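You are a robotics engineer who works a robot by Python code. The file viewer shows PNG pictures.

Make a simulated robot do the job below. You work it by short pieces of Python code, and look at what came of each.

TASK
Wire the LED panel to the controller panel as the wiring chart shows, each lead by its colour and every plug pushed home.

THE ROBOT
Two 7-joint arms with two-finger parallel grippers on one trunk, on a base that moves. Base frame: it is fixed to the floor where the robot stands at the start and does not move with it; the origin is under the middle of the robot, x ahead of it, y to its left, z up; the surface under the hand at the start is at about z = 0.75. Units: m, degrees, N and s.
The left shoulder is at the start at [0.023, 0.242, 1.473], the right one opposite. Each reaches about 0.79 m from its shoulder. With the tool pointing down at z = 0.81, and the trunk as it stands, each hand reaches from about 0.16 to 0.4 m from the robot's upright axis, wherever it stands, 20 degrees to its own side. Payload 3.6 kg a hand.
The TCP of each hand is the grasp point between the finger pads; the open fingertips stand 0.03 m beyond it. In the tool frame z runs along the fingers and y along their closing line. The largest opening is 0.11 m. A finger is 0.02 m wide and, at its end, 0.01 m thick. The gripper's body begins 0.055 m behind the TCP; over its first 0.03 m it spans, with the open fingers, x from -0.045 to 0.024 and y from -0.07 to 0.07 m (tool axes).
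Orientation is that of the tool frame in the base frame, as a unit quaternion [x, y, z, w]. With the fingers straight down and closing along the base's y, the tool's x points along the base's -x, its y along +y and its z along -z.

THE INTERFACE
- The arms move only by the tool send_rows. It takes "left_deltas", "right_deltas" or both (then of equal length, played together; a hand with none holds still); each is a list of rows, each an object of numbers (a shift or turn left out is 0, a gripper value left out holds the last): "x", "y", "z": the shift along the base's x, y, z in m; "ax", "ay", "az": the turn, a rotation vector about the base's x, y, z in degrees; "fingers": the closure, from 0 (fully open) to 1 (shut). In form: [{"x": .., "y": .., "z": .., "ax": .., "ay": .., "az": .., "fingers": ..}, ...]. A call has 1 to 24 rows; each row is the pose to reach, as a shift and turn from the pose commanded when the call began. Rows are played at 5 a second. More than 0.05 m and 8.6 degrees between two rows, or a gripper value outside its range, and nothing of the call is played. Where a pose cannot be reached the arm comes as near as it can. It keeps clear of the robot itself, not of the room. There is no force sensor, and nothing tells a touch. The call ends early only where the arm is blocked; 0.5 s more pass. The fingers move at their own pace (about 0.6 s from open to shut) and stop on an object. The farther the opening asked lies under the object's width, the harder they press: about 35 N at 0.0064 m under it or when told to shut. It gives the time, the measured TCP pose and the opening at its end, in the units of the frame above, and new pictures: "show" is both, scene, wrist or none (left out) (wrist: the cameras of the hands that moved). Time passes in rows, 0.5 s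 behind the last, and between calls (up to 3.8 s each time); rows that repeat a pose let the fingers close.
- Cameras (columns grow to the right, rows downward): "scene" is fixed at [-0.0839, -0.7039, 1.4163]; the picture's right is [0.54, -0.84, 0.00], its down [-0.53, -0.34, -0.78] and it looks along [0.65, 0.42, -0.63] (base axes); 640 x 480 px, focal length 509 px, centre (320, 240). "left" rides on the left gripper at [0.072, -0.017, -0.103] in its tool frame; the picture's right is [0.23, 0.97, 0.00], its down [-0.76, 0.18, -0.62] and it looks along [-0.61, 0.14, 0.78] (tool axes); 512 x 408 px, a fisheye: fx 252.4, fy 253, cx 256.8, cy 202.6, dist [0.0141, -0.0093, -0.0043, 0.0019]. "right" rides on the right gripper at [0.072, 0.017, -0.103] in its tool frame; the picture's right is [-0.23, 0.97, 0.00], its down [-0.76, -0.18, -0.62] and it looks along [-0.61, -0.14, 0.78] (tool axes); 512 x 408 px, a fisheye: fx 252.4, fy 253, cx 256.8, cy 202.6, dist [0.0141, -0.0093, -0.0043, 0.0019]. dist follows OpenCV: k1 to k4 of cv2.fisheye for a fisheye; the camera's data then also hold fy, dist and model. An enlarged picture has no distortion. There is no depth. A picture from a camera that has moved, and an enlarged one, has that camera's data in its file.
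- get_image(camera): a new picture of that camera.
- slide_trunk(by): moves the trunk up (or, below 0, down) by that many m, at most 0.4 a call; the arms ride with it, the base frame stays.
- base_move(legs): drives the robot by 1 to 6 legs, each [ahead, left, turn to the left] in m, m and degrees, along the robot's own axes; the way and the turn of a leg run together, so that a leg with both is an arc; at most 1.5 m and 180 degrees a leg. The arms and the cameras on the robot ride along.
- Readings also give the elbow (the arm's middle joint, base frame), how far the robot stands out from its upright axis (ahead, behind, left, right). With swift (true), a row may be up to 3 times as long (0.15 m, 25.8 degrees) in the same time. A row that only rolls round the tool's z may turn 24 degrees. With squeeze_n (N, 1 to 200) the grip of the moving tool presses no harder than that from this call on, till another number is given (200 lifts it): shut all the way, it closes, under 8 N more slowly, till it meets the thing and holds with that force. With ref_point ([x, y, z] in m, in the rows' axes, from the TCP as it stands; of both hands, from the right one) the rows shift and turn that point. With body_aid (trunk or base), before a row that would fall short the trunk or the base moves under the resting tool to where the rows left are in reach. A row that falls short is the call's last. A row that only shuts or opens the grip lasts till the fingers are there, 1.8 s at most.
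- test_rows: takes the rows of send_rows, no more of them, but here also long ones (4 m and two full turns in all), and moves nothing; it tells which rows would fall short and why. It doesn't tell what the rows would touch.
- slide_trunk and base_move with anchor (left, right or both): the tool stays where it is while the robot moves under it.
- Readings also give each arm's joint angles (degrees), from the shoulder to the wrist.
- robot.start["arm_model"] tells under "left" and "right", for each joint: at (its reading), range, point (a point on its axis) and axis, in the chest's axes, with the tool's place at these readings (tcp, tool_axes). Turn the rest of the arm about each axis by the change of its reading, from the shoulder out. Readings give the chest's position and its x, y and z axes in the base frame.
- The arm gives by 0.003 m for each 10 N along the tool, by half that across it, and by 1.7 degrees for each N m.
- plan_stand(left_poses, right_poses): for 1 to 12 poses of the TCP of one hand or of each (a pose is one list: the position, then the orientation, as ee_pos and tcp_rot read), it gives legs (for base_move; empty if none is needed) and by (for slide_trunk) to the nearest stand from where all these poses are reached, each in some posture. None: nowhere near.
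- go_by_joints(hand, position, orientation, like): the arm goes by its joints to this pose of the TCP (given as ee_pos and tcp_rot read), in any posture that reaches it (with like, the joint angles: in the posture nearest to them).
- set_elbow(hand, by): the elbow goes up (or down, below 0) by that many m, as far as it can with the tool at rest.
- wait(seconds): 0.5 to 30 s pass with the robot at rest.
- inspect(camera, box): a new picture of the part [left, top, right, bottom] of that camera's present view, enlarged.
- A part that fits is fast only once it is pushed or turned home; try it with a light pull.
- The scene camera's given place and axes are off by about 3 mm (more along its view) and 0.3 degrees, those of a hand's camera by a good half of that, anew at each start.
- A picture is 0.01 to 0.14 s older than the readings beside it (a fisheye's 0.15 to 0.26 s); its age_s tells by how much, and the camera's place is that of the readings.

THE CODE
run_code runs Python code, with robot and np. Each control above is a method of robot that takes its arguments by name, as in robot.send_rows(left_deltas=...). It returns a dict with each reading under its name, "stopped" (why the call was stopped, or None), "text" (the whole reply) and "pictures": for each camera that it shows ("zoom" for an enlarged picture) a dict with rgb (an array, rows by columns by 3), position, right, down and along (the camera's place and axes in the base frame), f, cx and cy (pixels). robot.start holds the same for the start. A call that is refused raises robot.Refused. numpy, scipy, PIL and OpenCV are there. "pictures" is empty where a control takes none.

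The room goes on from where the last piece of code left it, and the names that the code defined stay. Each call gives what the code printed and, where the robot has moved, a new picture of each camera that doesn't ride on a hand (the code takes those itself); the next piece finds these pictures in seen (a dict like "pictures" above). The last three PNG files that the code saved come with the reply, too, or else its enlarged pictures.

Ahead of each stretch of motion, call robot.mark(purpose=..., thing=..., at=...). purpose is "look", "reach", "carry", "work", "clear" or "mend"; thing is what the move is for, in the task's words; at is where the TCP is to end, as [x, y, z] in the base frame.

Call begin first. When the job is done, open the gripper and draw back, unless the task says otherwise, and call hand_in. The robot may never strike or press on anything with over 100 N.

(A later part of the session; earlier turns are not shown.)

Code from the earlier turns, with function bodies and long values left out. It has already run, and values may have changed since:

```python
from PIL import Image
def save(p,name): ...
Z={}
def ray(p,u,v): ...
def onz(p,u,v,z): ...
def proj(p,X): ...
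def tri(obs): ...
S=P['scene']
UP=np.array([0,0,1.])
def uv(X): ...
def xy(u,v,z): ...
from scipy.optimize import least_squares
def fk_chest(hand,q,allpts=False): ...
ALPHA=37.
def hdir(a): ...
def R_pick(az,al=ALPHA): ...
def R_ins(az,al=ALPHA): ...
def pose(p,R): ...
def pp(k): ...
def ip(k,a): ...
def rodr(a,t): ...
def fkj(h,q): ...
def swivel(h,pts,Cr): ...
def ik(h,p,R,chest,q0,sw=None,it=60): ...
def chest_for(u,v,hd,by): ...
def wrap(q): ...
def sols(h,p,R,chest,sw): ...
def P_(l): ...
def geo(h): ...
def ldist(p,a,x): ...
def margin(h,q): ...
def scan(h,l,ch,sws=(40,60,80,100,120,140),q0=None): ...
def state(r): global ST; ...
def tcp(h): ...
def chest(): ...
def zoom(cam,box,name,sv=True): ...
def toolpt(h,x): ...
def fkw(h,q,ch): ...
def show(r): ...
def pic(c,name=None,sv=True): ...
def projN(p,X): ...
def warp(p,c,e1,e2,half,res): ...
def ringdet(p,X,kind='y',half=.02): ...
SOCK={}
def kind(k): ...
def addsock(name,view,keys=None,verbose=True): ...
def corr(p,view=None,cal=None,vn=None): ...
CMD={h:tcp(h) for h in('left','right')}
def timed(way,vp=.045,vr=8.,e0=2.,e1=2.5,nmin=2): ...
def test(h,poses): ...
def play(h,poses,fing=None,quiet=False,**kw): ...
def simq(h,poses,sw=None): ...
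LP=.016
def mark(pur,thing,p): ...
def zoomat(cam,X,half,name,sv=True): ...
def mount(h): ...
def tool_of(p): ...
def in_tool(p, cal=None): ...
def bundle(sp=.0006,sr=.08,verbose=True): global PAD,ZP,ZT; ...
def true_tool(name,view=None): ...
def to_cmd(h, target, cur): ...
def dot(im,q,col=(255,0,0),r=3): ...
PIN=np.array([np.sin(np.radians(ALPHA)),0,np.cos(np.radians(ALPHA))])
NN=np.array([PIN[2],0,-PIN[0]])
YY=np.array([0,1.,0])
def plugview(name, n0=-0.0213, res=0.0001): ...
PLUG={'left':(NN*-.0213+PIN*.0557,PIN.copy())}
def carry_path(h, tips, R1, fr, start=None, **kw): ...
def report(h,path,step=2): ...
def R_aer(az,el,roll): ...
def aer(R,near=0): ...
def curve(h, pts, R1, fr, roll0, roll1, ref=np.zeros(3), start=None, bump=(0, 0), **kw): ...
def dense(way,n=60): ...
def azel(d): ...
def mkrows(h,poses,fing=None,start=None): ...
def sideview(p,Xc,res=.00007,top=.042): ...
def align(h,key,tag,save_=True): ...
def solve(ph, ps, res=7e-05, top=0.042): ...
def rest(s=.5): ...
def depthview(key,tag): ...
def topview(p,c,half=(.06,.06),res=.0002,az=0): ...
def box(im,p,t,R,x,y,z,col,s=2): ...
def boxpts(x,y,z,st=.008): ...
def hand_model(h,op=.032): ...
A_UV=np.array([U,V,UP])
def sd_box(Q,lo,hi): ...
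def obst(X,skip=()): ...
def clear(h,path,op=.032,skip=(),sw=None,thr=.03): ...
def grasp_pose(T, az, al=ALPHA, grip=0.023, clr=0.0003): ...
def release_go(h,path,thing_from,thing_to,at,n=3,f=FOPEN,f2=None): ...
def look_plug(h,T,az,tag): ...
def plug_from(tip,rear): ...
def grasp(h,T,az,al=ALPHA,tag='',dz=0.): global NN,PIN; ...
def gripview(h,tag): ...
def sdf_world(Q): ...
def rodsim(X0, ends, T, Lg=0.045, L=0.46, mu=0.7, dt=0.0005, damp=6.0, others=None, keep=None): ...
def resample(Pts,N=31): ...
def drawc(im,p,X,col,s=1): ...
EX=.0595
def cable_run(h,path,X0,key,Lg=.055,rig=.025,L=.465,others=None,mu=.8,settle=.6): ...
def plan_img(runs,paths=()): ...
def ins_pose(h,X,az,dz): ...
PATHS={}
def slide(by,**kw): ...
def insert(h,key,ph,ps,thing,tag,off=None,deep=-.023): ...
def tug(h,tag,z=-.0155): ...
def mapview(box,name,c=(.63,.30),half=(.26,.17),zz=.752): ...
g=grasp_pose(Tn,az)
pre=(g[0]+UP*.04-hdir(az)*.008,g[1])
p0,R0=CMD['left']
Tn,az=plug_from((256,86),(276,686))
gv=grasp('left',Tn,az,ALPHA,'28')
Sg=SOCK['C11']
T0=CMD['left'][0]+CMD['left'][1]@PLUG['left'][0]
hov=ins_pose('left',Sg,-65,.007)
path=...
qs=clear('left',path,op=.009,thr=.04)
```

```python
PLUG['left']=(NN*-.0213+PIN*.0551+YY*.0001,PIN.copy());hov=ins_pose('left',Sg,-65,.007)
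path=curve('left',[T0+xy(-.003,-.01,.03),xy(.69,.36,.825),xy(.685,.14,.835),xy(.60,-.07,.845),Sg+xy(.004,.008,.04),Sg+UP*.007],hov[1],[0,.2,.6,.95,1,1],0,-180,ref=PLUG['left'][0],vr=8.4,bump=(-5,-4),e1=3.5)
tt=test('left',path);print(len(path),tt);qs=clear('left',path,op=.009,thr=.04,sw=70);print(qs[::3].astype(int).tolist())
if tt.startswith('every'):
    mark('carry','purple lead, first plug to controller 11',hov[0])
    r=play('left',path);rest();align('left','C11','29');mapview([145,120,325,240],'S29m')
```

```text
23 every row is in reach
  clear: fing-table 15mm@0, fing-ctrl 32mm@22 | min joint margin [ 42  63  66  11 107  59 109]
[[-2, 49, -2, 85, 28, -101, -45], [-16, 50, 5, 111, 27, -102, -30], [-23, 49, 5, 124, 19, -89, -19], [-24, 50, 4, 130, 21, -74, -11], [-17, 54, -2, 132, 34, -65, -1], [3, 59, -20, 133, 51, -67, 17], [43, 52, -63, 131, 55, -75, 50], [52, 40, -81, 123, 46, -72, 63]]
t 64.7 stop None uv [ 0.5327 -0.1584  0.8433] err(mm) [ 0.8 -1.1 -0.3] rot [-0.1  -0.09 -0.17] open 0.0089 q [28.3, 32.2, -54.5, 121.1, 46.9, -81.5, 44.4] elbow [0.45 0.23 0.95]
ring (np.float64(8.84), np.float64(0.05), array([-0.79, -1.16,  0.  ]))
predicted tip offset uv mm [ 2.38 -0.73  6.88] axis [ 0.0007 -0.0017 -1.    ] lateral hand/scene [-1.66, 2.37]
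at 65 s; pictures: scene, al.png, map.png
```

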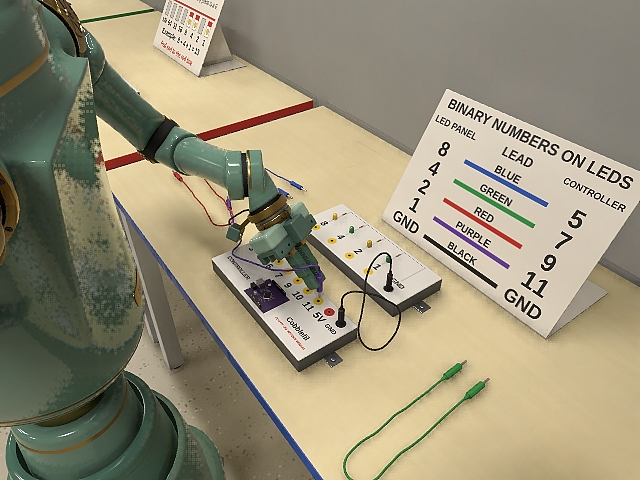

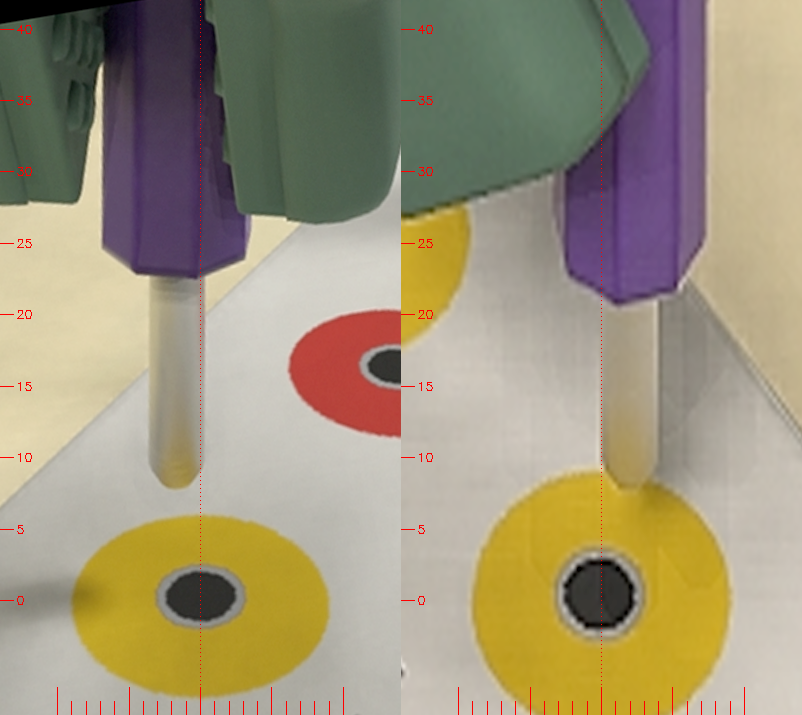

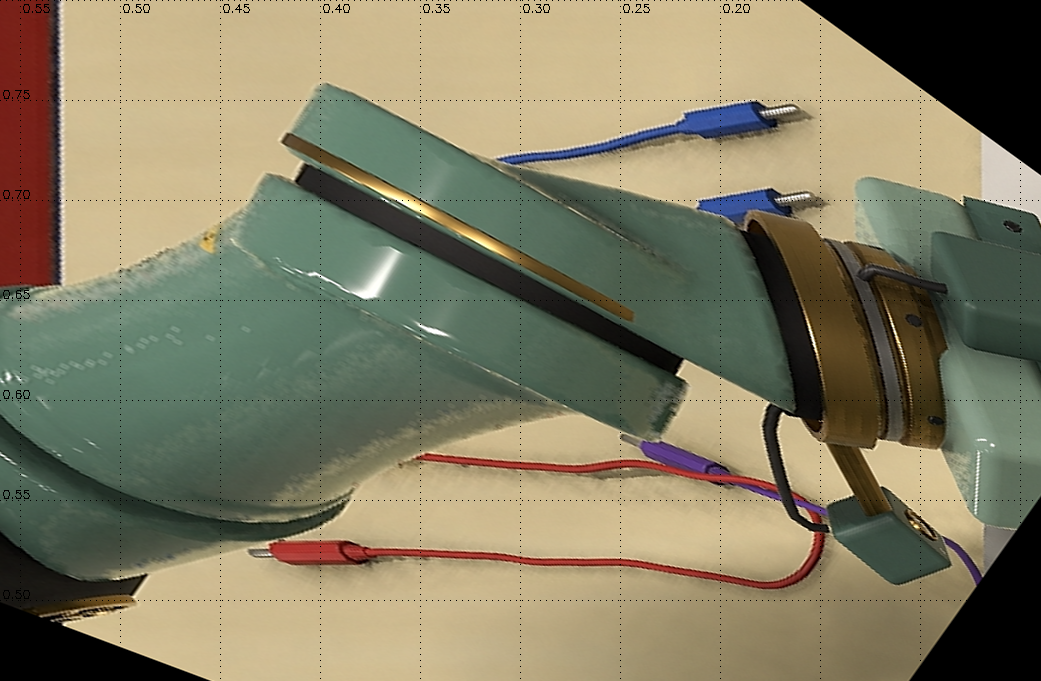

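```python
zoom('scene',[185,175,291,255],'S30');zoom('scene',[200,190,400,340],'S30b');pic('left','L30');None
```

```text
at 65 s; pictures: S30.png, S30b.png, L30.png
```

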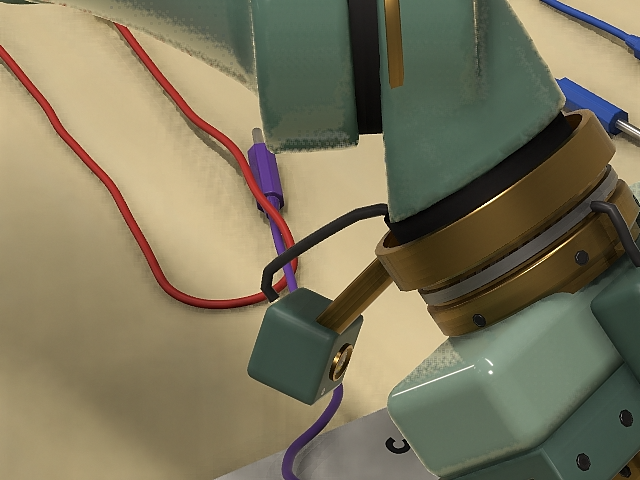

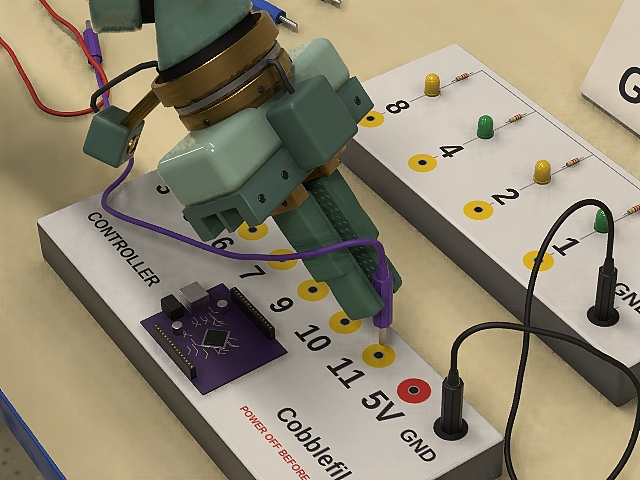

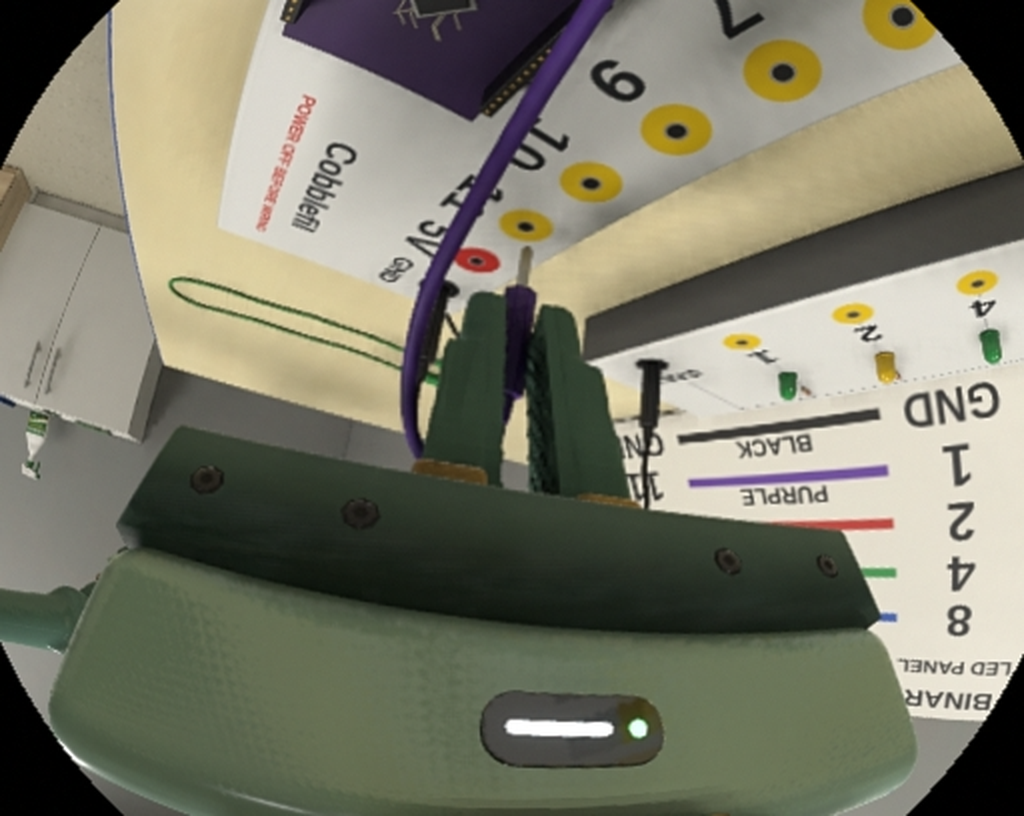

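```python
R1=R_aer(-70,33,-180)
path=curve('left',[xy(.545,-.15,.84),xy(.555,.0,.96),xy(.555,.14,1.08),xy(.555,.185,1.19)],R1,[0,.4,.85,1],-180,-180,ref=PLUG['left'][0],vp=.04,e1=4)
tt=test('left',path);print(len(path),tt);qs=clear('left',path,op=.009,thr=.04,sw=70);print(qs[::3].astype(int).tolist())
B2=xy(.562,.195,.754);print([round(float(np.linalg.norm(p+R@(PLUG['left'][0]-PIN*EX)-B2)),2) for p,R in path])
```

```text
17 left hand would fall short: row 5, 6, 7, 8, 9, 10, 11, 12, 13, 14, 15, 16, 17 (row 5: joint 4 at its end (1 is at the shoulder); short by 0.007 m and 0.0 degrees; another posture of the arm reaches the last pose; with body_aid the robot looks for a place from which the rows are in reach)
  clear:  | min joint margin [-11  64  31  -5  -6  76 109]
[[51, 41, -80, 124, 46, -73, 63], [41, 56, -57, 140, 60, -77, 53], [-7, 65, 7, 149, 84, -73, 28], [-45, 57, 64, 145, 121, -73, -1], [-63, 54, 95, 133, 153, -82, -16], [-76, 55, 114, 124, 169, -88, -16]]
[0.38, 0.38, 0.37, 0.35, 0.34, 0.33, 0.32, 0.33, 0.33, 0.34, 0.36, 0.38, 0.42, 0.45, 0.47, 0.49, 0.49]
at 65 s; pictures: scene
```

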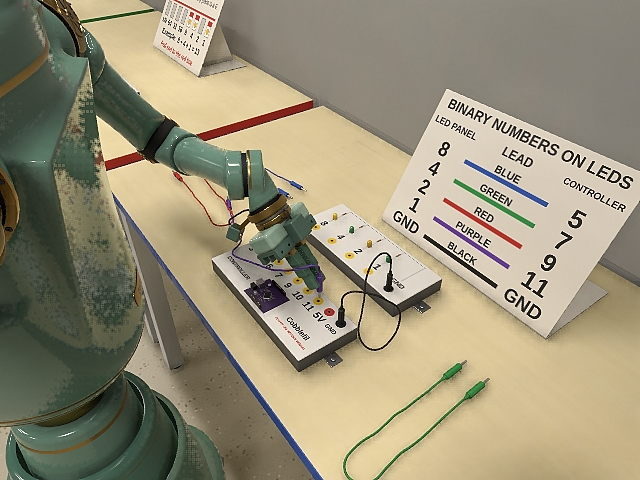

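```python
for azl,el,uu in[(-90,35,(.555,.61,.61,.585)),(-80,40,(.555,.63,.63,.60)),(-100,35,(.55,.60,.59,.57))]:
    R1=R_aer(azl,el,-180)
    path=curve('left',[xy(uu[0],-.15,.84),xy(uu[1],.0,.96),xy(uu[2],.13,1.08),xy(uu[3],.18,1.185)],R1,[0.1,.7,1,1],-180,-180,ref=PLUG['left'][0],vp=.04,e1=4);PATHS[azl]=path
    tt=test('left',path);print(len(path),tt);qs=clear('left',path,op=.009,thr=.04,sw=55);print(qs[::3].astype(int).tolist())
```

```text
17 left hand would fall short: row 14, 15, 16, 17 (row 14: joint 5 at its end (1 is at the shoulder); short by 0.033 m and 0.0 degrees; another posture of the arm reaches the last pose; with body_aid the robot looks for a place from which the rows are in reach)
  clear:  | min joint margin [ 32  60  66  11 -14  45 122]
[[35, 37, -61, 123, 49, -79, 50], [23, 47, -32, 133, 72, -80, 27], [7, 52, 4, 130, 106, -84, -1], [-3, 59, 31, 121, 137, -98, -12], [-16, 67, 55, 112, 163, -112, -11], [-32, 74, 78, 107, 177, -118, -6]]
17 left hand would fall short: row 15, 16, 17 (row 15: joint 5 at its end (1 is at the shoulder); short by 0.005 m and 0.0 degrees; another posture of the arm reaches the last pose; with body_aid the robot looks for a place from which the rows are in reach)
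  clear:  | min joint margin [ 27  60  59  11  -4  50 122]
[[36, 37, -61, 123, 49, -79, 50], [26, 46, -34, 133, 71, -83, 33], [12, 53, -1, 130, 100, -86, 9], [0, 60, 28, 124, 128, -96, -2], [-16, 69, 57, 116, 153, -107, -3], [-37, 75, 85, 111, 167, -113, 2]]
17 left hand would fall short: row 13, 14, 15, 16, 17 (row 13: joint 1, 5 at its end (1 is at the shoulder); short by 0.042 m and 1.0 degrees; another posture of the arm reaches the last pose; with body_aid the robot looks for a place from which the rows are in reach)
  clear:  | min joint margin [ 40  60  75  11 -23  35 122]
[[35, 37, -61, 123, 49, -79, 50], [22, 47, -31, 133, 74, -80, 24], [8, 53, 3, 128, 113, -87, -7], [0, 59, 28, 119, 145, -104, -16], [-11, 68, 50, 110, 172, -121, -12], [-24, 76, 70, 104, 186, -128, -5]]
at 65 s; pictures: scene
```

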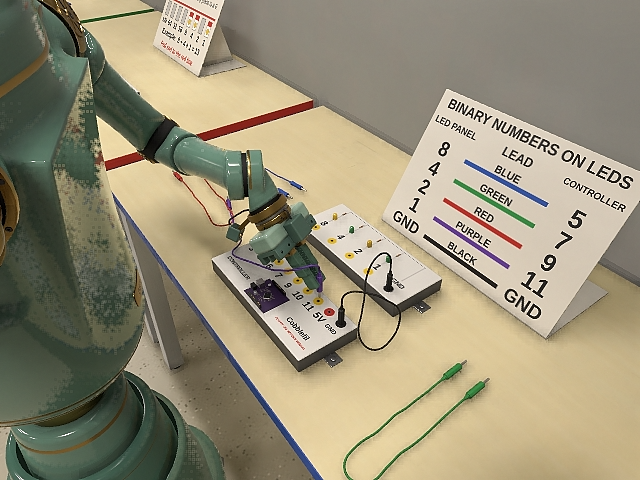

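```python
for azl,el,u3 in[(-60,53,.61),(-50,45,.63),(-40,40,.65),(-60,45,.62),(-65,60,.60)]:
    R1=R_aer(azl,el,-180)
    path=curve('left',[xy(.56,-.15,.84),xy(.65,.0,.95),xy(.66,.13,1.07),xy(u3,.19,1.175)],R1,[0,.3,.7,1],-180,-180,ref=PLUG['left'][0],vp=.04,e1=4);PATHS[azl,el]=path
    tt=test('left',path);print(azl,el,len(path),tt[:150]);qs=clear('left',path,op=.009,thr=.04,sw=70);print(qs[::4].astype(int).tolist())
```

```text
-60 53 18 every row is in reach
  clear:  | min joint margin [-23  64  15  12  10  62 110]
[[51, 41, -79, 123, 46, -72, 62], [43, 57, -50, 132, 73, -78, 44], [22, 70, -8, 128, 103, -83, 24], [-32, 79, 63, 122, 132, -93, 15], [-88, 74, 130, 119, 153, -101, 14]]
-50 45 17 every row is in reach
  clear:  | min joint margin [-15  64  25  12  20  76 110]
[[51, 41, -79, 123, 47, -72, 62], [40, 58, -46, 132, 72, -77, 44], [8, 71, 6, 131, 100, -79, 25], [-53, 73, 86, 127, 129, -85, 17], [-81, 69, 122, 123, 144, -88, 15]]
-40 40 17 every row is in reach
  clear:  | min joint margin [-11  64  30   9  33  85 110]
[[51, 41, -79, 123, 47, -72, 62], [40, 58, -47, 133, 70, -77, 46], [3, 70, 10, 134, 94, -77, 31], [-53, 70, 85, 132, 119, -78, 24], [-77, 67, 117, 128, 131, -79, 24]]
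-60 45 18 every row is in reach
  clear:  | min joint margin [-15  64  26  12  12  72 110]
[[51, 41, -79, 123, 46, -72, 62], [41, 57, -49, 132, 72, -76, 43], [14, 70, -2, 129, 101, -78, 21], [-39, 75, 68, 124, 130, -85, 8], [-80, 70, 120, 119, 151, -92, 4]]
-65 60 18 every row is in reach
  clear:  | min joint margin [-33  64   3  13   5  51 110]
[[51, 41, -79, 123, 47, -72, 62], [44, 57, -50, 131, 75, -79, 43], [29, 70, -14, 127, 106, -87, 24], [-15, 83, 48, 119, 136, -101, 17], [-98, 78, 141, 117, 158, -112, 19]]
at 65 s; pictures: scene
```

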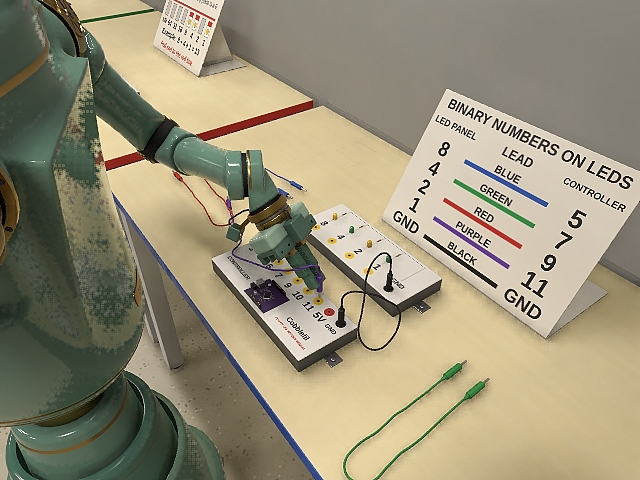

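```python
path=PATHS[-50,45]
def back_path(start=None):
    return curve('left',[xy(.66,.25,1.13),xy(.66,.12,.99),xy(.59,-.07,.87),Sg+xy(.004,.008,.04),Sg+UP*.007],hov[1],[0,.3,.85,1,1],-180,-180,ref=PLUG['left'][0],vp=.04,e1=3.5,start=start)
tt=test('left',path+back_path(path[-1]));print(tt)
if tt.startswith('every'):
    mark('mend','purple lead (lift its loose plug out of the red loop)',path[-1][0])
    r=play('left',path);rest();zoom('scene',[140,110,340,260],'S31');pic('left','L31')
```

```text
every row is in reach
t 69.0 stop None uv [0.6129 0.2108 1.2268] err(mm) [ 1.5 -1.2  0.2] rot [-0.11 -0.12  0.  ] open 0.0089 q [64.1, 126.6, -39.8, 122.5, 154.2, -65.0, -8.3] elbow [0.26 0.43 1.31]
at 70 s; pictures: scene, S31.png, L31.png
```

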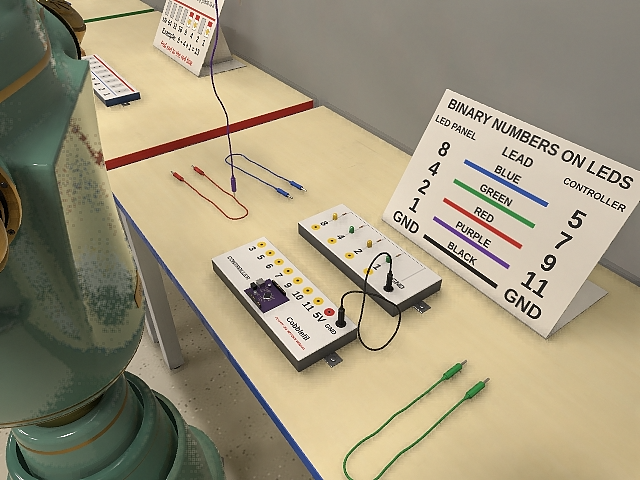

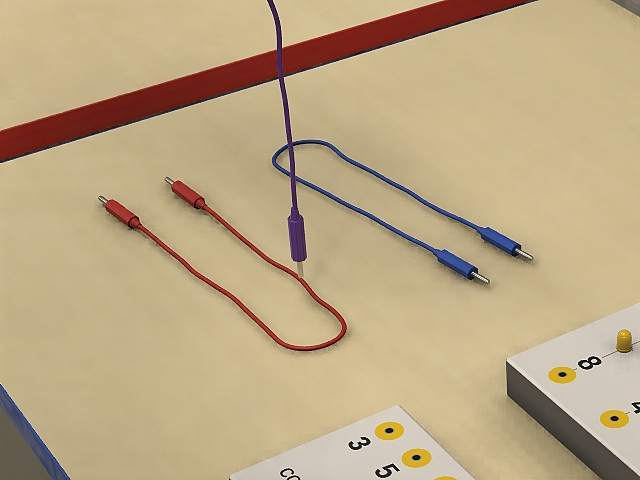

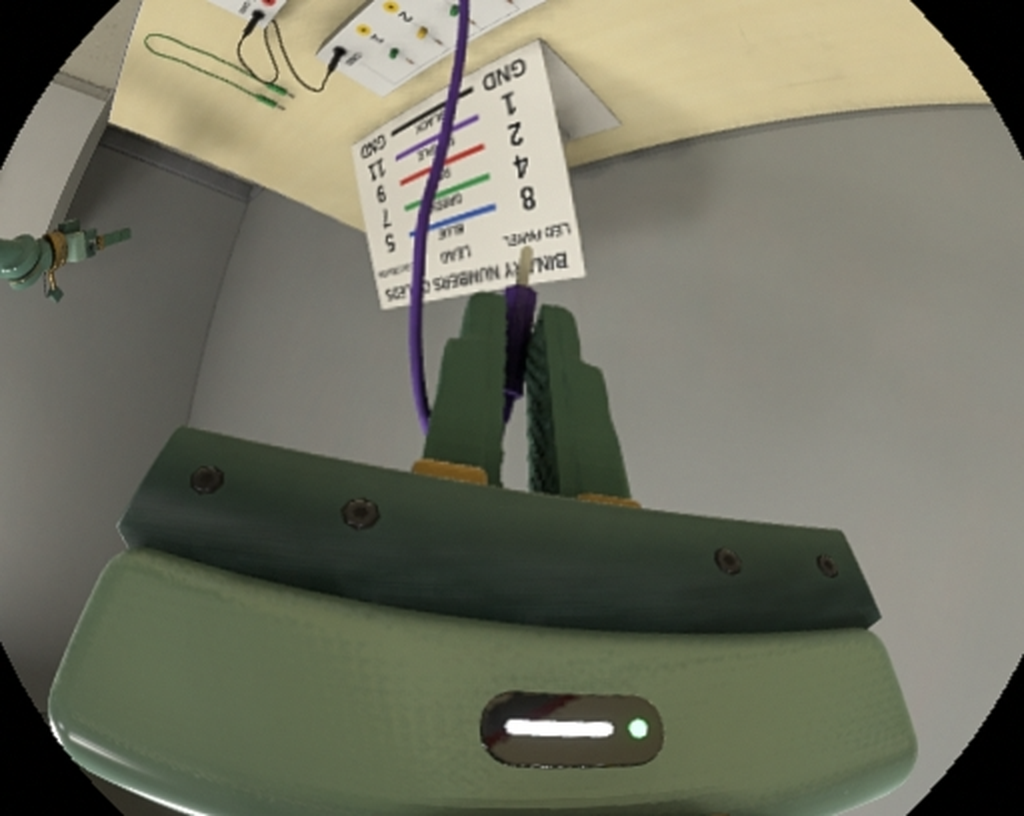

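```python
p=corr(Z['S31'])
for zz in(.755,.77,.785,.80): print(uv(onz(p,300,277,zz)))
for px,ph_ in[((272,10),None)]: pass
pl31=corr(Z['L31'])
for hp in[(465,10),(440,170),(416,300)]:
    best=None
    for sp in[(217,0),(216,20),(213,55),(215,80),(223,110),(229,130),(231,160),(233,176)]:
        X,e=tri([(pl31,hp[0]/2,hp[1]/2),(corr({**S,'cam':'scene'}),*sp)])
        if best is None or e[0]<best[1]: best=(uv(X).round(3),e[0],sp)
    print(hp,best)
mapview([145,120,325,240],'S31m');None
```

```text
[0.5921 0.2362 0.755 ]
[0.5828 0.2153 0.77  ]
[0.5735 0.1945 0.785 ]
[0.5641 0.1736 0.8   ]
(465, 10) (array([0.574, 0.192, 1.103]), 8.0, (213, 55))
(440, 170) (array([0.587, 0.201, 1.184]), 6.5, (217, 0))
(416, 300) (array([0.59 , 0.188, 1.2  ]), 9.3, (217, 0))
at 71 s; pictures: map.png
```

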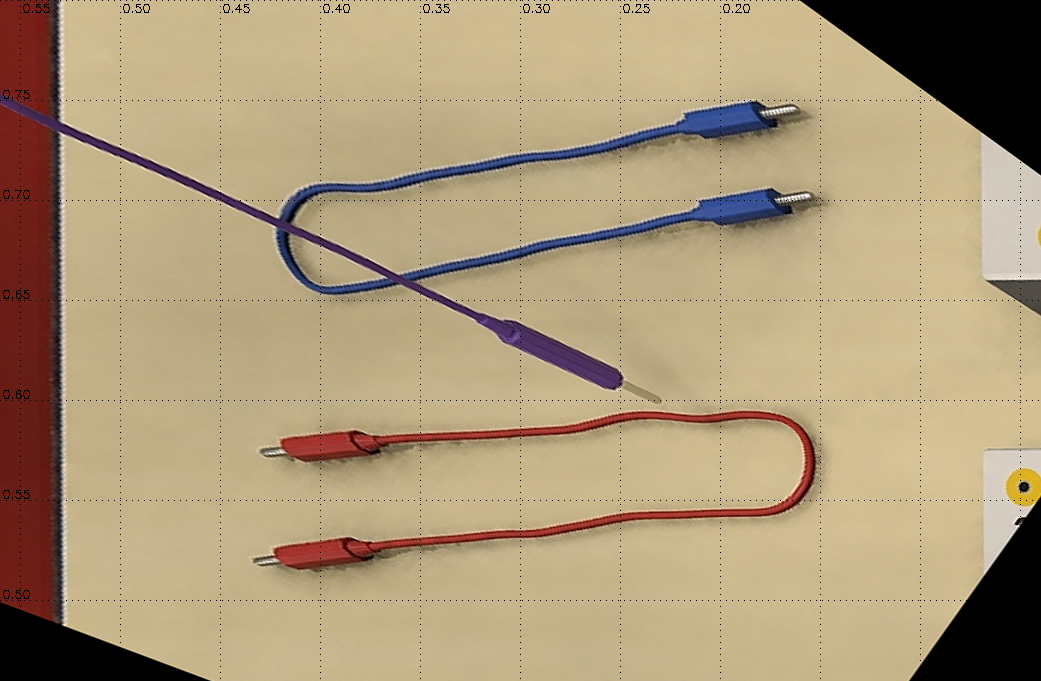

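```python
Rn=CMD['left'][1];Tt=PLUG['left'][0];T0=CMD['left'][0]+Rn@Tt;T1=xy(.703,.25,1.156)
sm=lambda s:s*s*(3-2*s)
part1=[(T0+(T1-T0)*np.array([sm(s),sm(s),s**3])-Rn@Tt,Rn) for s in np.arange(1,8)/7]
hov=ins_pose('left',Sg+xy(-.002,.0007,0),-65,.007)
part2=curve('left',[xy(.703,.235,1.142),xy(.70,.16,1.11),xy(.69,.04,1.02),xy(.655,-.08,.90),Sg+xy(.012,.01,.042),Sg+xy(-.002,.0007,.007)],hov[1],[0,.1,.4,.85,1,1],-180,-180,ref=Tt,vp=.038,e0=3,e1=3.5,start=part1[-1])
path=part1+part2;tt=test('left',path);print(len(path),tt);qs=clear('left',path,op=.009,thr=.04,sw=80)
if tt.startswith('every') and len(path)<=30:
    mark('mend','purple lead (lay its loose plug on free table, back to controller 11)',path[-1][0])
    if len(path)>24: play('left',path[:7]);path=path[7:]
    r=play('left',path);rest();align('left','C11','32');mapview([145,120,325,240],'S32m')
```

```text
27 every row is in reach
  clear: fing-ctrl 32mm@26 | min joint margin [ -75    7 -127   17   17   81  101]
t 72.8 stop None uv [0.6856 0.2708 1.2068] err(mm) [ 1.2 -1.1 -0.8] rot [-0.02  0.08 -0.14] open 0.0089 q [60.3, 115.6, -42.0, 103.1, 153.6, -72.2, -16.8] elbow [0.32 0.43 1.29]
t 77.1 stop None uv [ 0.5307 -0.1593  0.8443] err(mm) [ 0.8 -2.7  0.7] rot [-0.19 -0.13  0.09] open 0.0089 q [30.0, 33.1, -56.7, 122.0, 46.5, -81.5, 47.1] elbow [0.45 0.23 0.95]
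ring (np.float64(8.76), np.float64(0.07), array([-1.83,  0.03,  0.  ]))
predicted tip offset uv mm [ 0.54 -1.82  6.22] axis [ 0.0032 -0.0029 -1.    ] lateral hand/scene [0.52, 1.49]
at 78 s; pictures: scene, al.png, map.png
```

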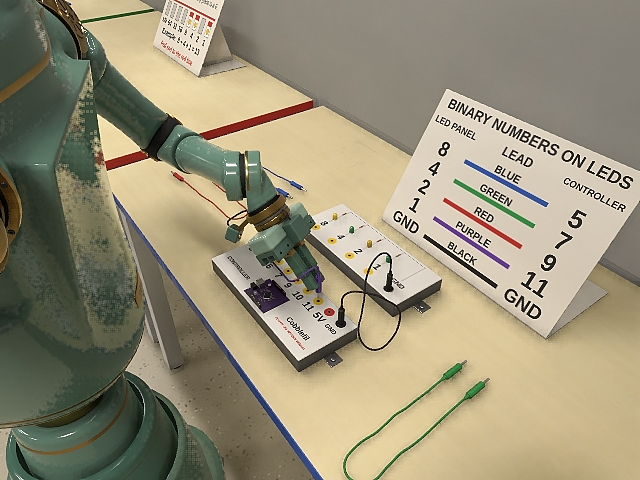

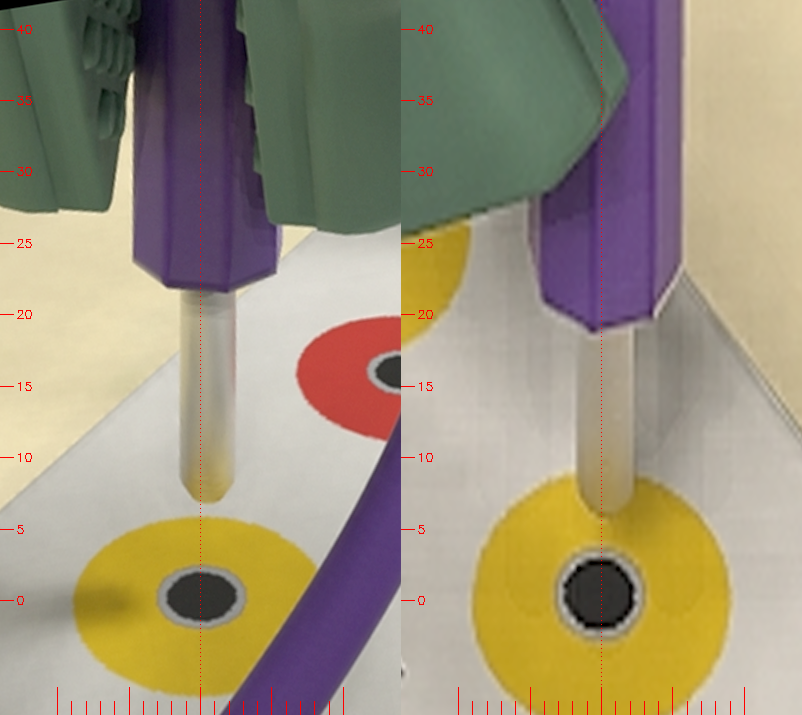

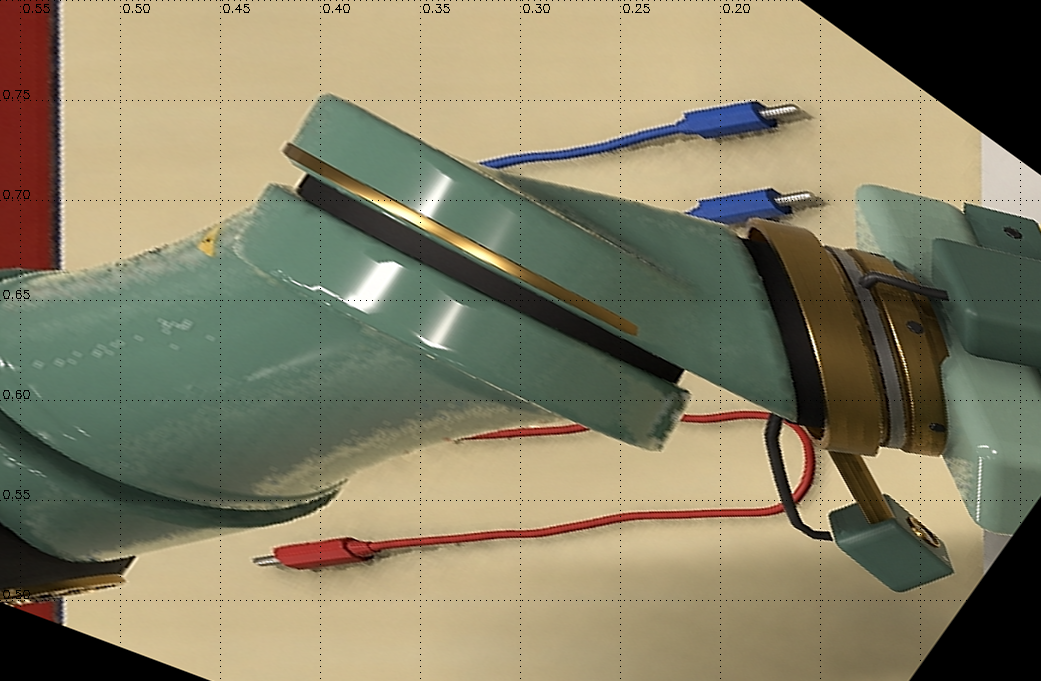

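```python
insert('left','C11',(207,503),(605,517),'purple lead, first plug into controller 11','33')
e=uv(tcp('left')[0]-CMD['left'][0])
if e[2]<.009: tug('left','33')
zoom('scene',[250,220,370,330],'S33b');pic('left','L33');None
```

```text
offset [-0.13 -0.55  7.07] [0.11, 0.11]
t 80.4 stop None uv [ 0.5316 -0.1577  0.8181] err(mm) [ 1.5 -1.7  4.5] rot [-0.37 -0.1  -0.11] open 0.0089 q [28.1, 33.1, -57.5, 118.4, 42.6, -75.5, 44.0] elbow [0.45 0.23 0.95]
t 81.0 stop None uv [ 0.5319 -0.158   0.8183] err(mm) [ 1.8 -2.  -2.8] rot [-0.02  0.19  0.01] open 0.0089 q [28.4, 33.1, -57.5, 118.6, 43.5, -76.4, 44.2] elbow [0.45 0.23 0.95]
at 81 s; pictures: scene, in.png, S33b.png, L33.png
```

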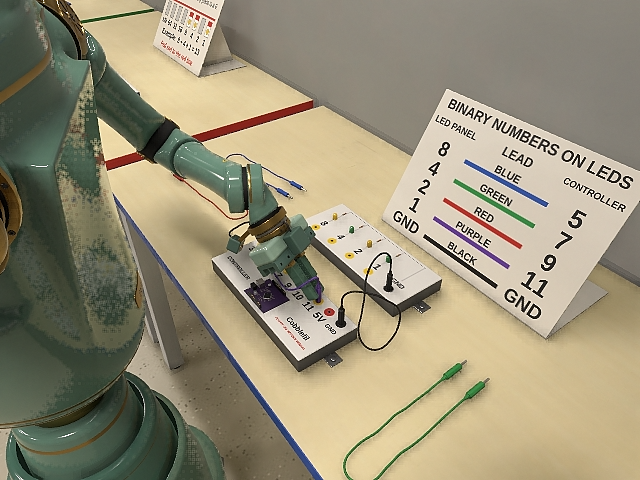

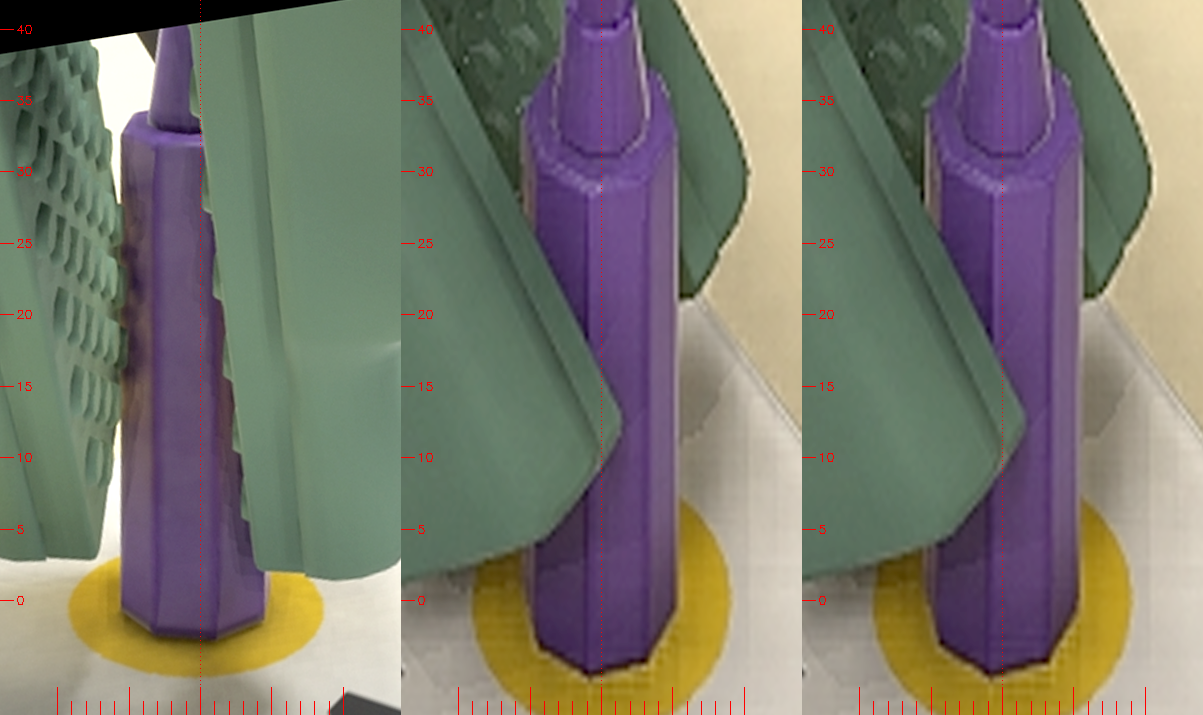

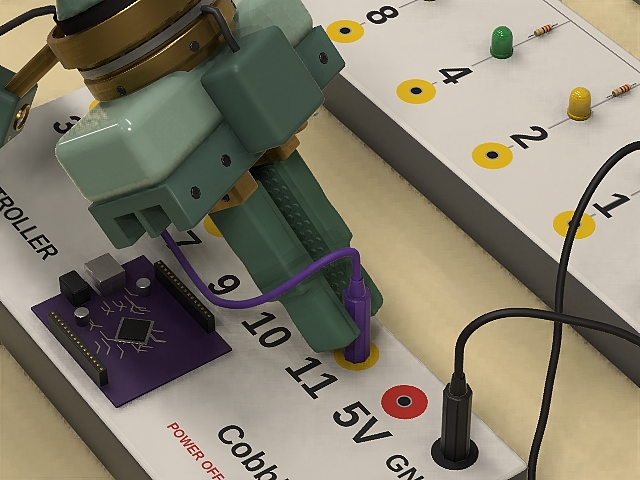

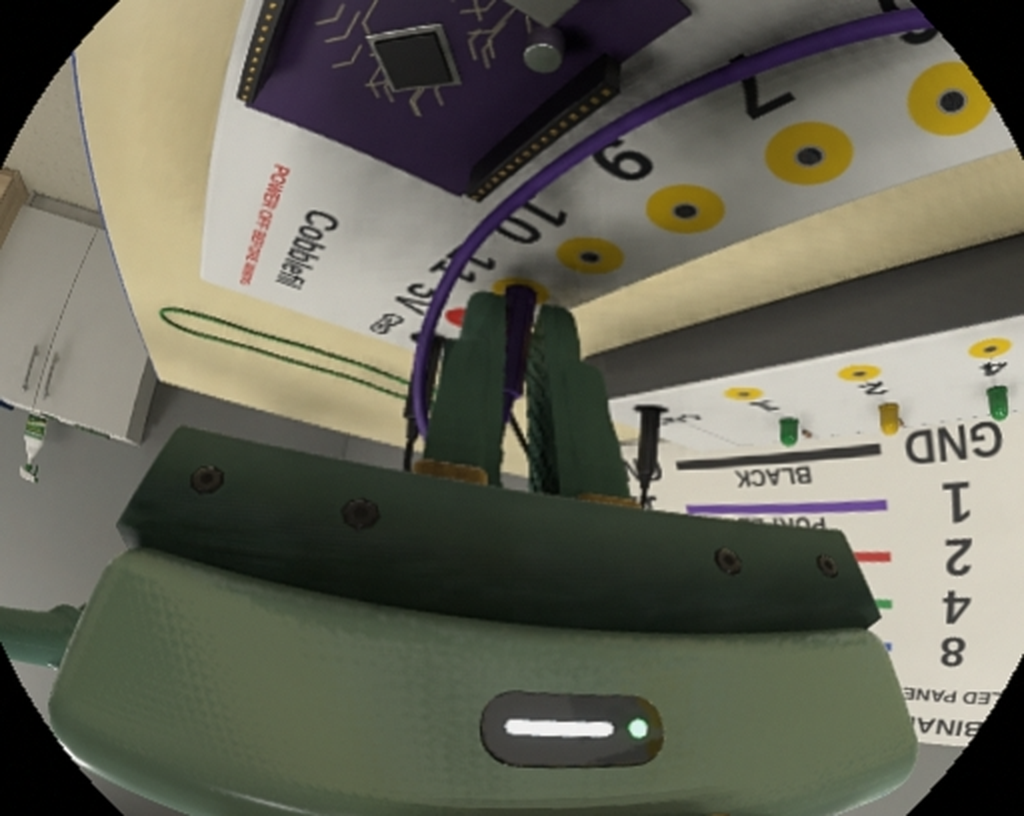

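```python
Tn=xy(.645,.25,ZT);az=83.
g=grasp_pose(Tn,az);pre=(g[0]+UP*.045-hdir(az)*.008,g[1]);p0,R0=CMD['left']
path=curve('left',[p0-R0[:,2]*.055,xy(.575,-.03,.885),xy(.635,.13,.86),pre[0]],pre[1],[0.0,.35,.85,1],-180,0,vr=8.4,vp=.04,bump=(-10,-8))
tt=test('left',path+[g]);print(len(path),tt)
for sw in(55,85):
    qs=clear('left',path+[g],thr=.04,sw=sw);print(qs[::3].astype(int).tolist())
if tt.startswith('every'):
    r=release_go('left',path,'purple lead, first plug','purple lead, second plug',g[0])
    look_plug('left',Tn,az,'34');pic('left','L34')
```

```text
21 every row is in reach
  clear: fing-table -0mm@21, fing-C11 10mm@0, fing-ctrl 21mm@0, body-table 27mm@21 | min joint margin [ 83  59  84   5  87 -16 119]
[[34, 38, -63, 122, 44, -76, 51], [23, 46, -56, 138, 35, -85, 46], [17, 47, -51, 138, 22, -92, 34], [18, 46, -53, 136, 20, -112, 29], [22, 44, -53, 129, 35, -139, 30], [24, 41, -46, 118, 77, -180, 51], [23, 39, -38, 103, 68, -163, 20], [23, 36, -38, 90, 76, -168, 26]]
  clear: fing-table -0mm@21, fing-C11 10mm@0, fing-ctrl 21mm@0, body-table 27mm@21 | min joint margin [103  64  46   5  16 -46  82]
[[66, 41, -101, 122, 38, -64, 76], [64, 52, -100, 138, 30, -79, 74], [59, 55, -97, 138, 25, -96, 64], [59, 53, -98, 136, 36, -121, 62], [59, 51, -96, 129, 62, -146, 65], [58, 50, -89, 118, 100, -172, 75], [54, 51, -81, 104, 122, -180, 68], [46, 47, -75, 90, 148, -210, 90]]
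t 86.6 stop None uv [0.6387 0.1851 0.8204] err(mm) [ 1.4 -1.8  0. ] rot [ 0.21  0.18 -0.16] open 0.0319 q [14.5, 15.1, -8.6, 97.4, 34.1, -161.8, -11.8] elbow [0.37 0.18 0.9 ]
at 87 s; pictures: scene, pl.png, L34.png
```

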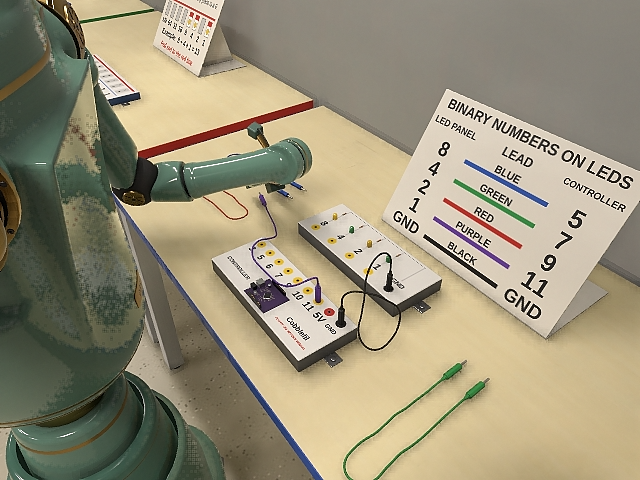

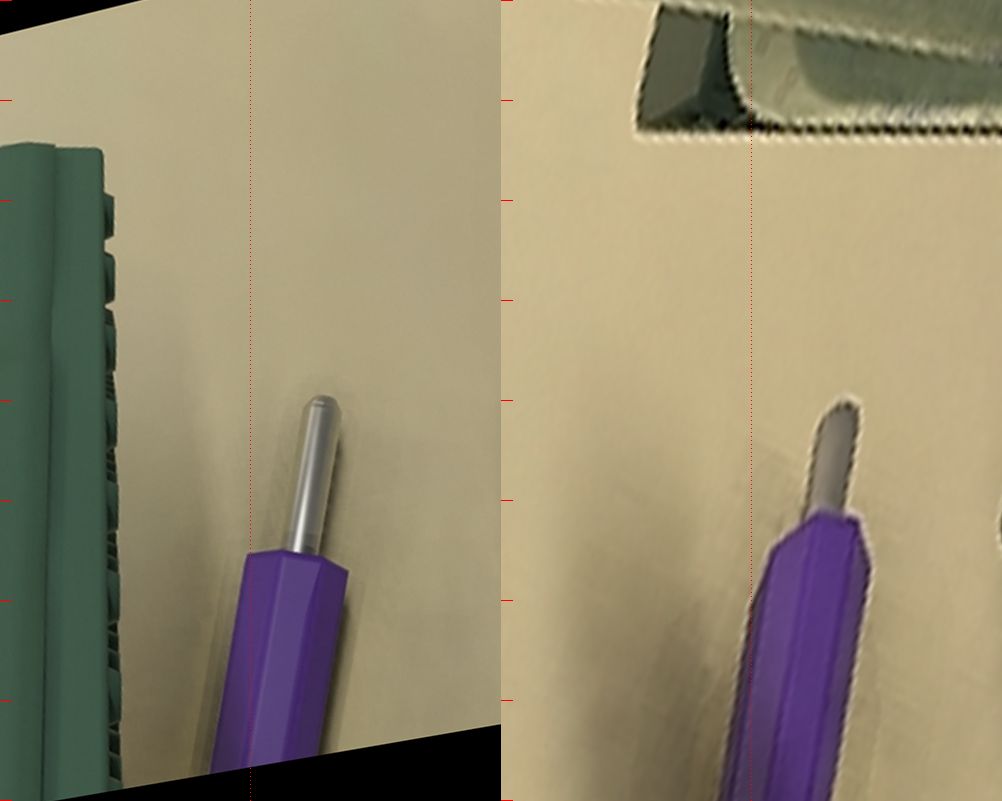

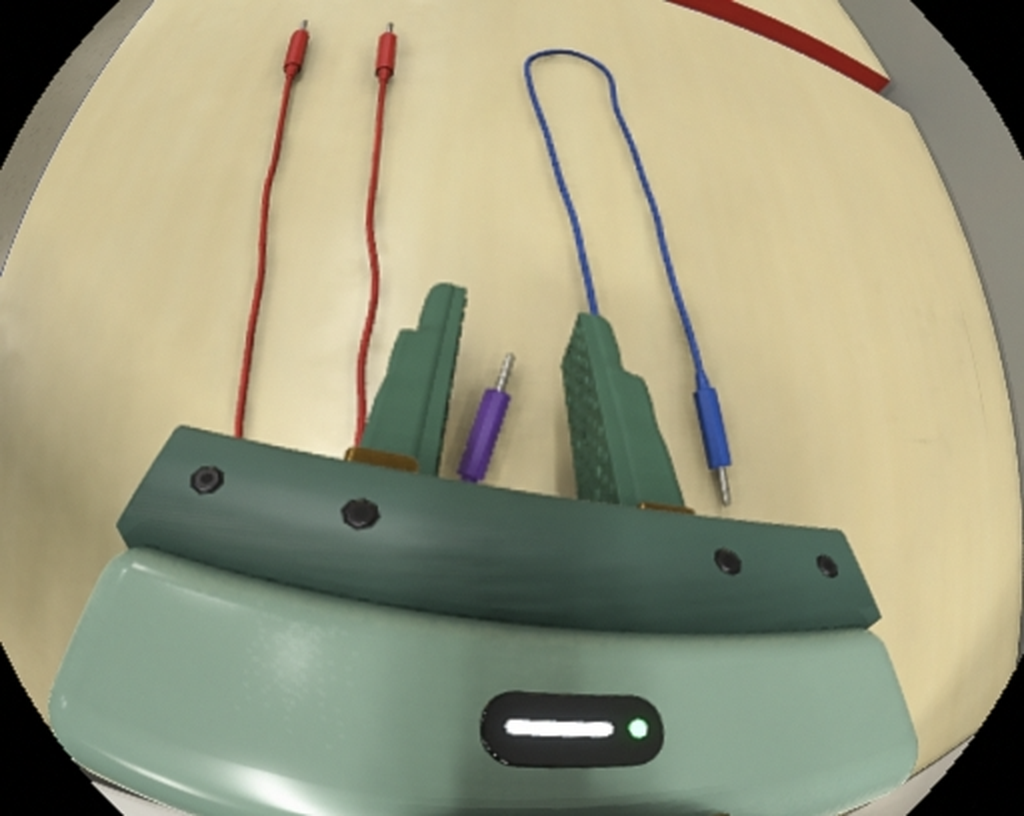

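```python
Tn,az=plug_from((325,395),(265,765))
for al in(37,41):
    g=grasp_pose(Tn,az,al);path=timed([CMD['left'],(g[0]+UP*.014,g[1]),g],vp=.016,e0=1.5,e1=3)
    print(al,test('left',path));qs=clear('left',path,thr=.07);print(qs[-1])
```

```text
tip [0.6488 0.2198 0.754 ] az 73.8 len 0.0375
37 every row is in reach
  clear: fing-table -0mm@5, body-table 27mm@5, body-ledp 34mm@5, body-ctrl 41mm@5, neck-ledp 44mm@5, neck-ctrl 50mm@5, fore-ctrl 60mm@5, wrist-ctrl 61mm@5, neck-table 62mm@5, wrist-ledp 66mm@5, fore-ledp 68mm@5 | min joint margin [ 77  37 134  46 132   5 143]
[  11.   14.  -13.   94.   15. -138.  -29.]
41 every row is in reach
  clear: fing-table -0mm@5, body-table 34mm@5, body-ledp 41mm@5, body-ctrl 48mm@5, neck-ledp 53mm@5, neck-ctrl 58mm@5, fore-ctrl 70mm@5 | min joint margin [ 76  37 136  45 132   5 142]
[  10.   14.  -11.   96.   18. -138.  -30.]
at 87 s; pictures: scene
```

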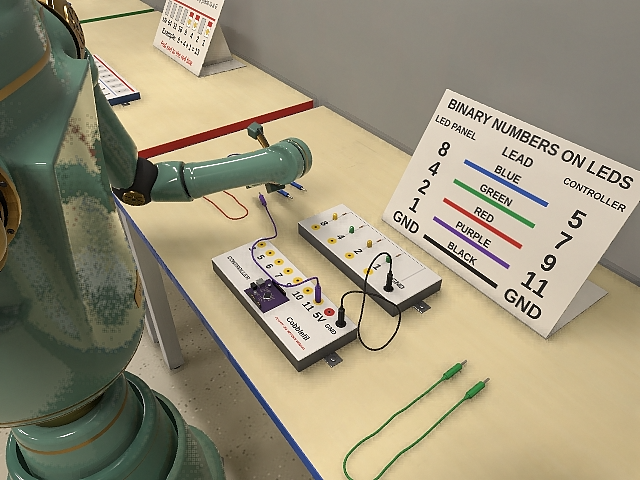

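```python
gv=grasp('left',Tn,az,ALPHA,'35');Image.fromarray(gv).save('b.png')
def dens(Pts,n=60):
    from scipy.interpolate import CubicSpline
    Pts=np.array(Pts,float);s=np.r_[0,np.cumsum(np.linalg.norm(np.diff(Pts,axis=0),axis=1))];return CubicSpline(s,Pts)(np.linspace(0,s[-1],n))
def fitcurve(views,X0,ends):
    # fit a 3D curve to 2D polylines in several views
    X0=resample(X0,13)[0]
    def f(x):
        X=np.vstack([ends[0],x.reshape(-1,3),ends[1]]);D=dens(X,150);r=[]
        for p,poly in views:
            q=projN(p,D@A_UV);poly=np.array(poly,float);dd=np.linalg.norm(q[:,None]-poly[None],axis=2).min(0);r.append(dd*.9/p['f']/.002)
        ln=np.linalg.norm(np.diff(X,axis=0),axis=1);r.append((ln-.46/12)/.002);r.append(((X[2:]-2*X[1:-1]+X[:-2])/.03).ravel());r.append(((X-X0)/.04).ravel())
        return np.concatenate(r)
    R=least_squares(f,X0[1:-1].ravel(),x_scale=.01,max_nfev=60);return np.vstack([ends[0],R.x.reshape(-1,3),ends[1]])
top=lambda k:uv(SOCK[k]+UP*(EX-LP))
BK0=[top('LG'),(.655,-.228,.86),(.62,-.24,.865),(.585,-.26,.82),(.575,-.29,.765),(.585,-.33,.752),(.615,-.335,.765),(.615,-.31,.81),(.585,-.27,.85),(.55,-.245,.86),top('CG')]
v1=(corr(Z['S27b']),[(383,150),(362,129),(335,145),(312,195),(302,260),(292,330),(286,375),(303,408),(335,419),(375,402),(403,355),(409,310),(375,274),(320,252),(270,244),(240,255)])
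v2=(corr(Z['L31']),np.array([(332,75),(318,90),(298,80),(282,50),(277,28),(268,30),(273,55),(275,76),(266,82),(245,68),(238,52),(245,36)])/2)
BK=fitcurve([v1,v2],BK0,(top('LG'),top('CG')));print(BK.round(3))
im=Z['S27b']['rgb'].copy();drawc(im,v1[0],dens(BK),(255,0,0));Image.fromarray(im).save('a.png')
```

```text
t 89.1 stop None uv [0.6341 0.165  0.7758] err(mm) [ 2.4 -2.   0.5] rot [-0.    0.24  0.08] open 0.0091 q [12.0, 17.8, -17.1, 94.3, 24.0, -143.8, -20.7] elbow [0.36 0.2  0.9 ]
tip p,n 0.05559321175683188 -0.02134080579503439
[[ 0.661 -0.224  0.825]
 [ 0.646 -0.216  0.863]
 [ 0.608 -0.224  0.855]
 [ 0.592 -0.25   0.83 ]
 [ 0.58  -0.253  0.792]
 [ 0.564 -0.261  0.757]
 [ 0.571 -0.298  0.753]
 [ 0.608 -0.309  0.761]
 [ 0.609 -0.304  0.798]
 [ 0.614 -0.294  0.834]
 [ 0.582 -0.274  0.84 ]
 [ 0.556 -0.253  0.857]
 [ 0.541 -0.24   0.825]]
at 89 s; pictures: scene, b.png, a.png
```

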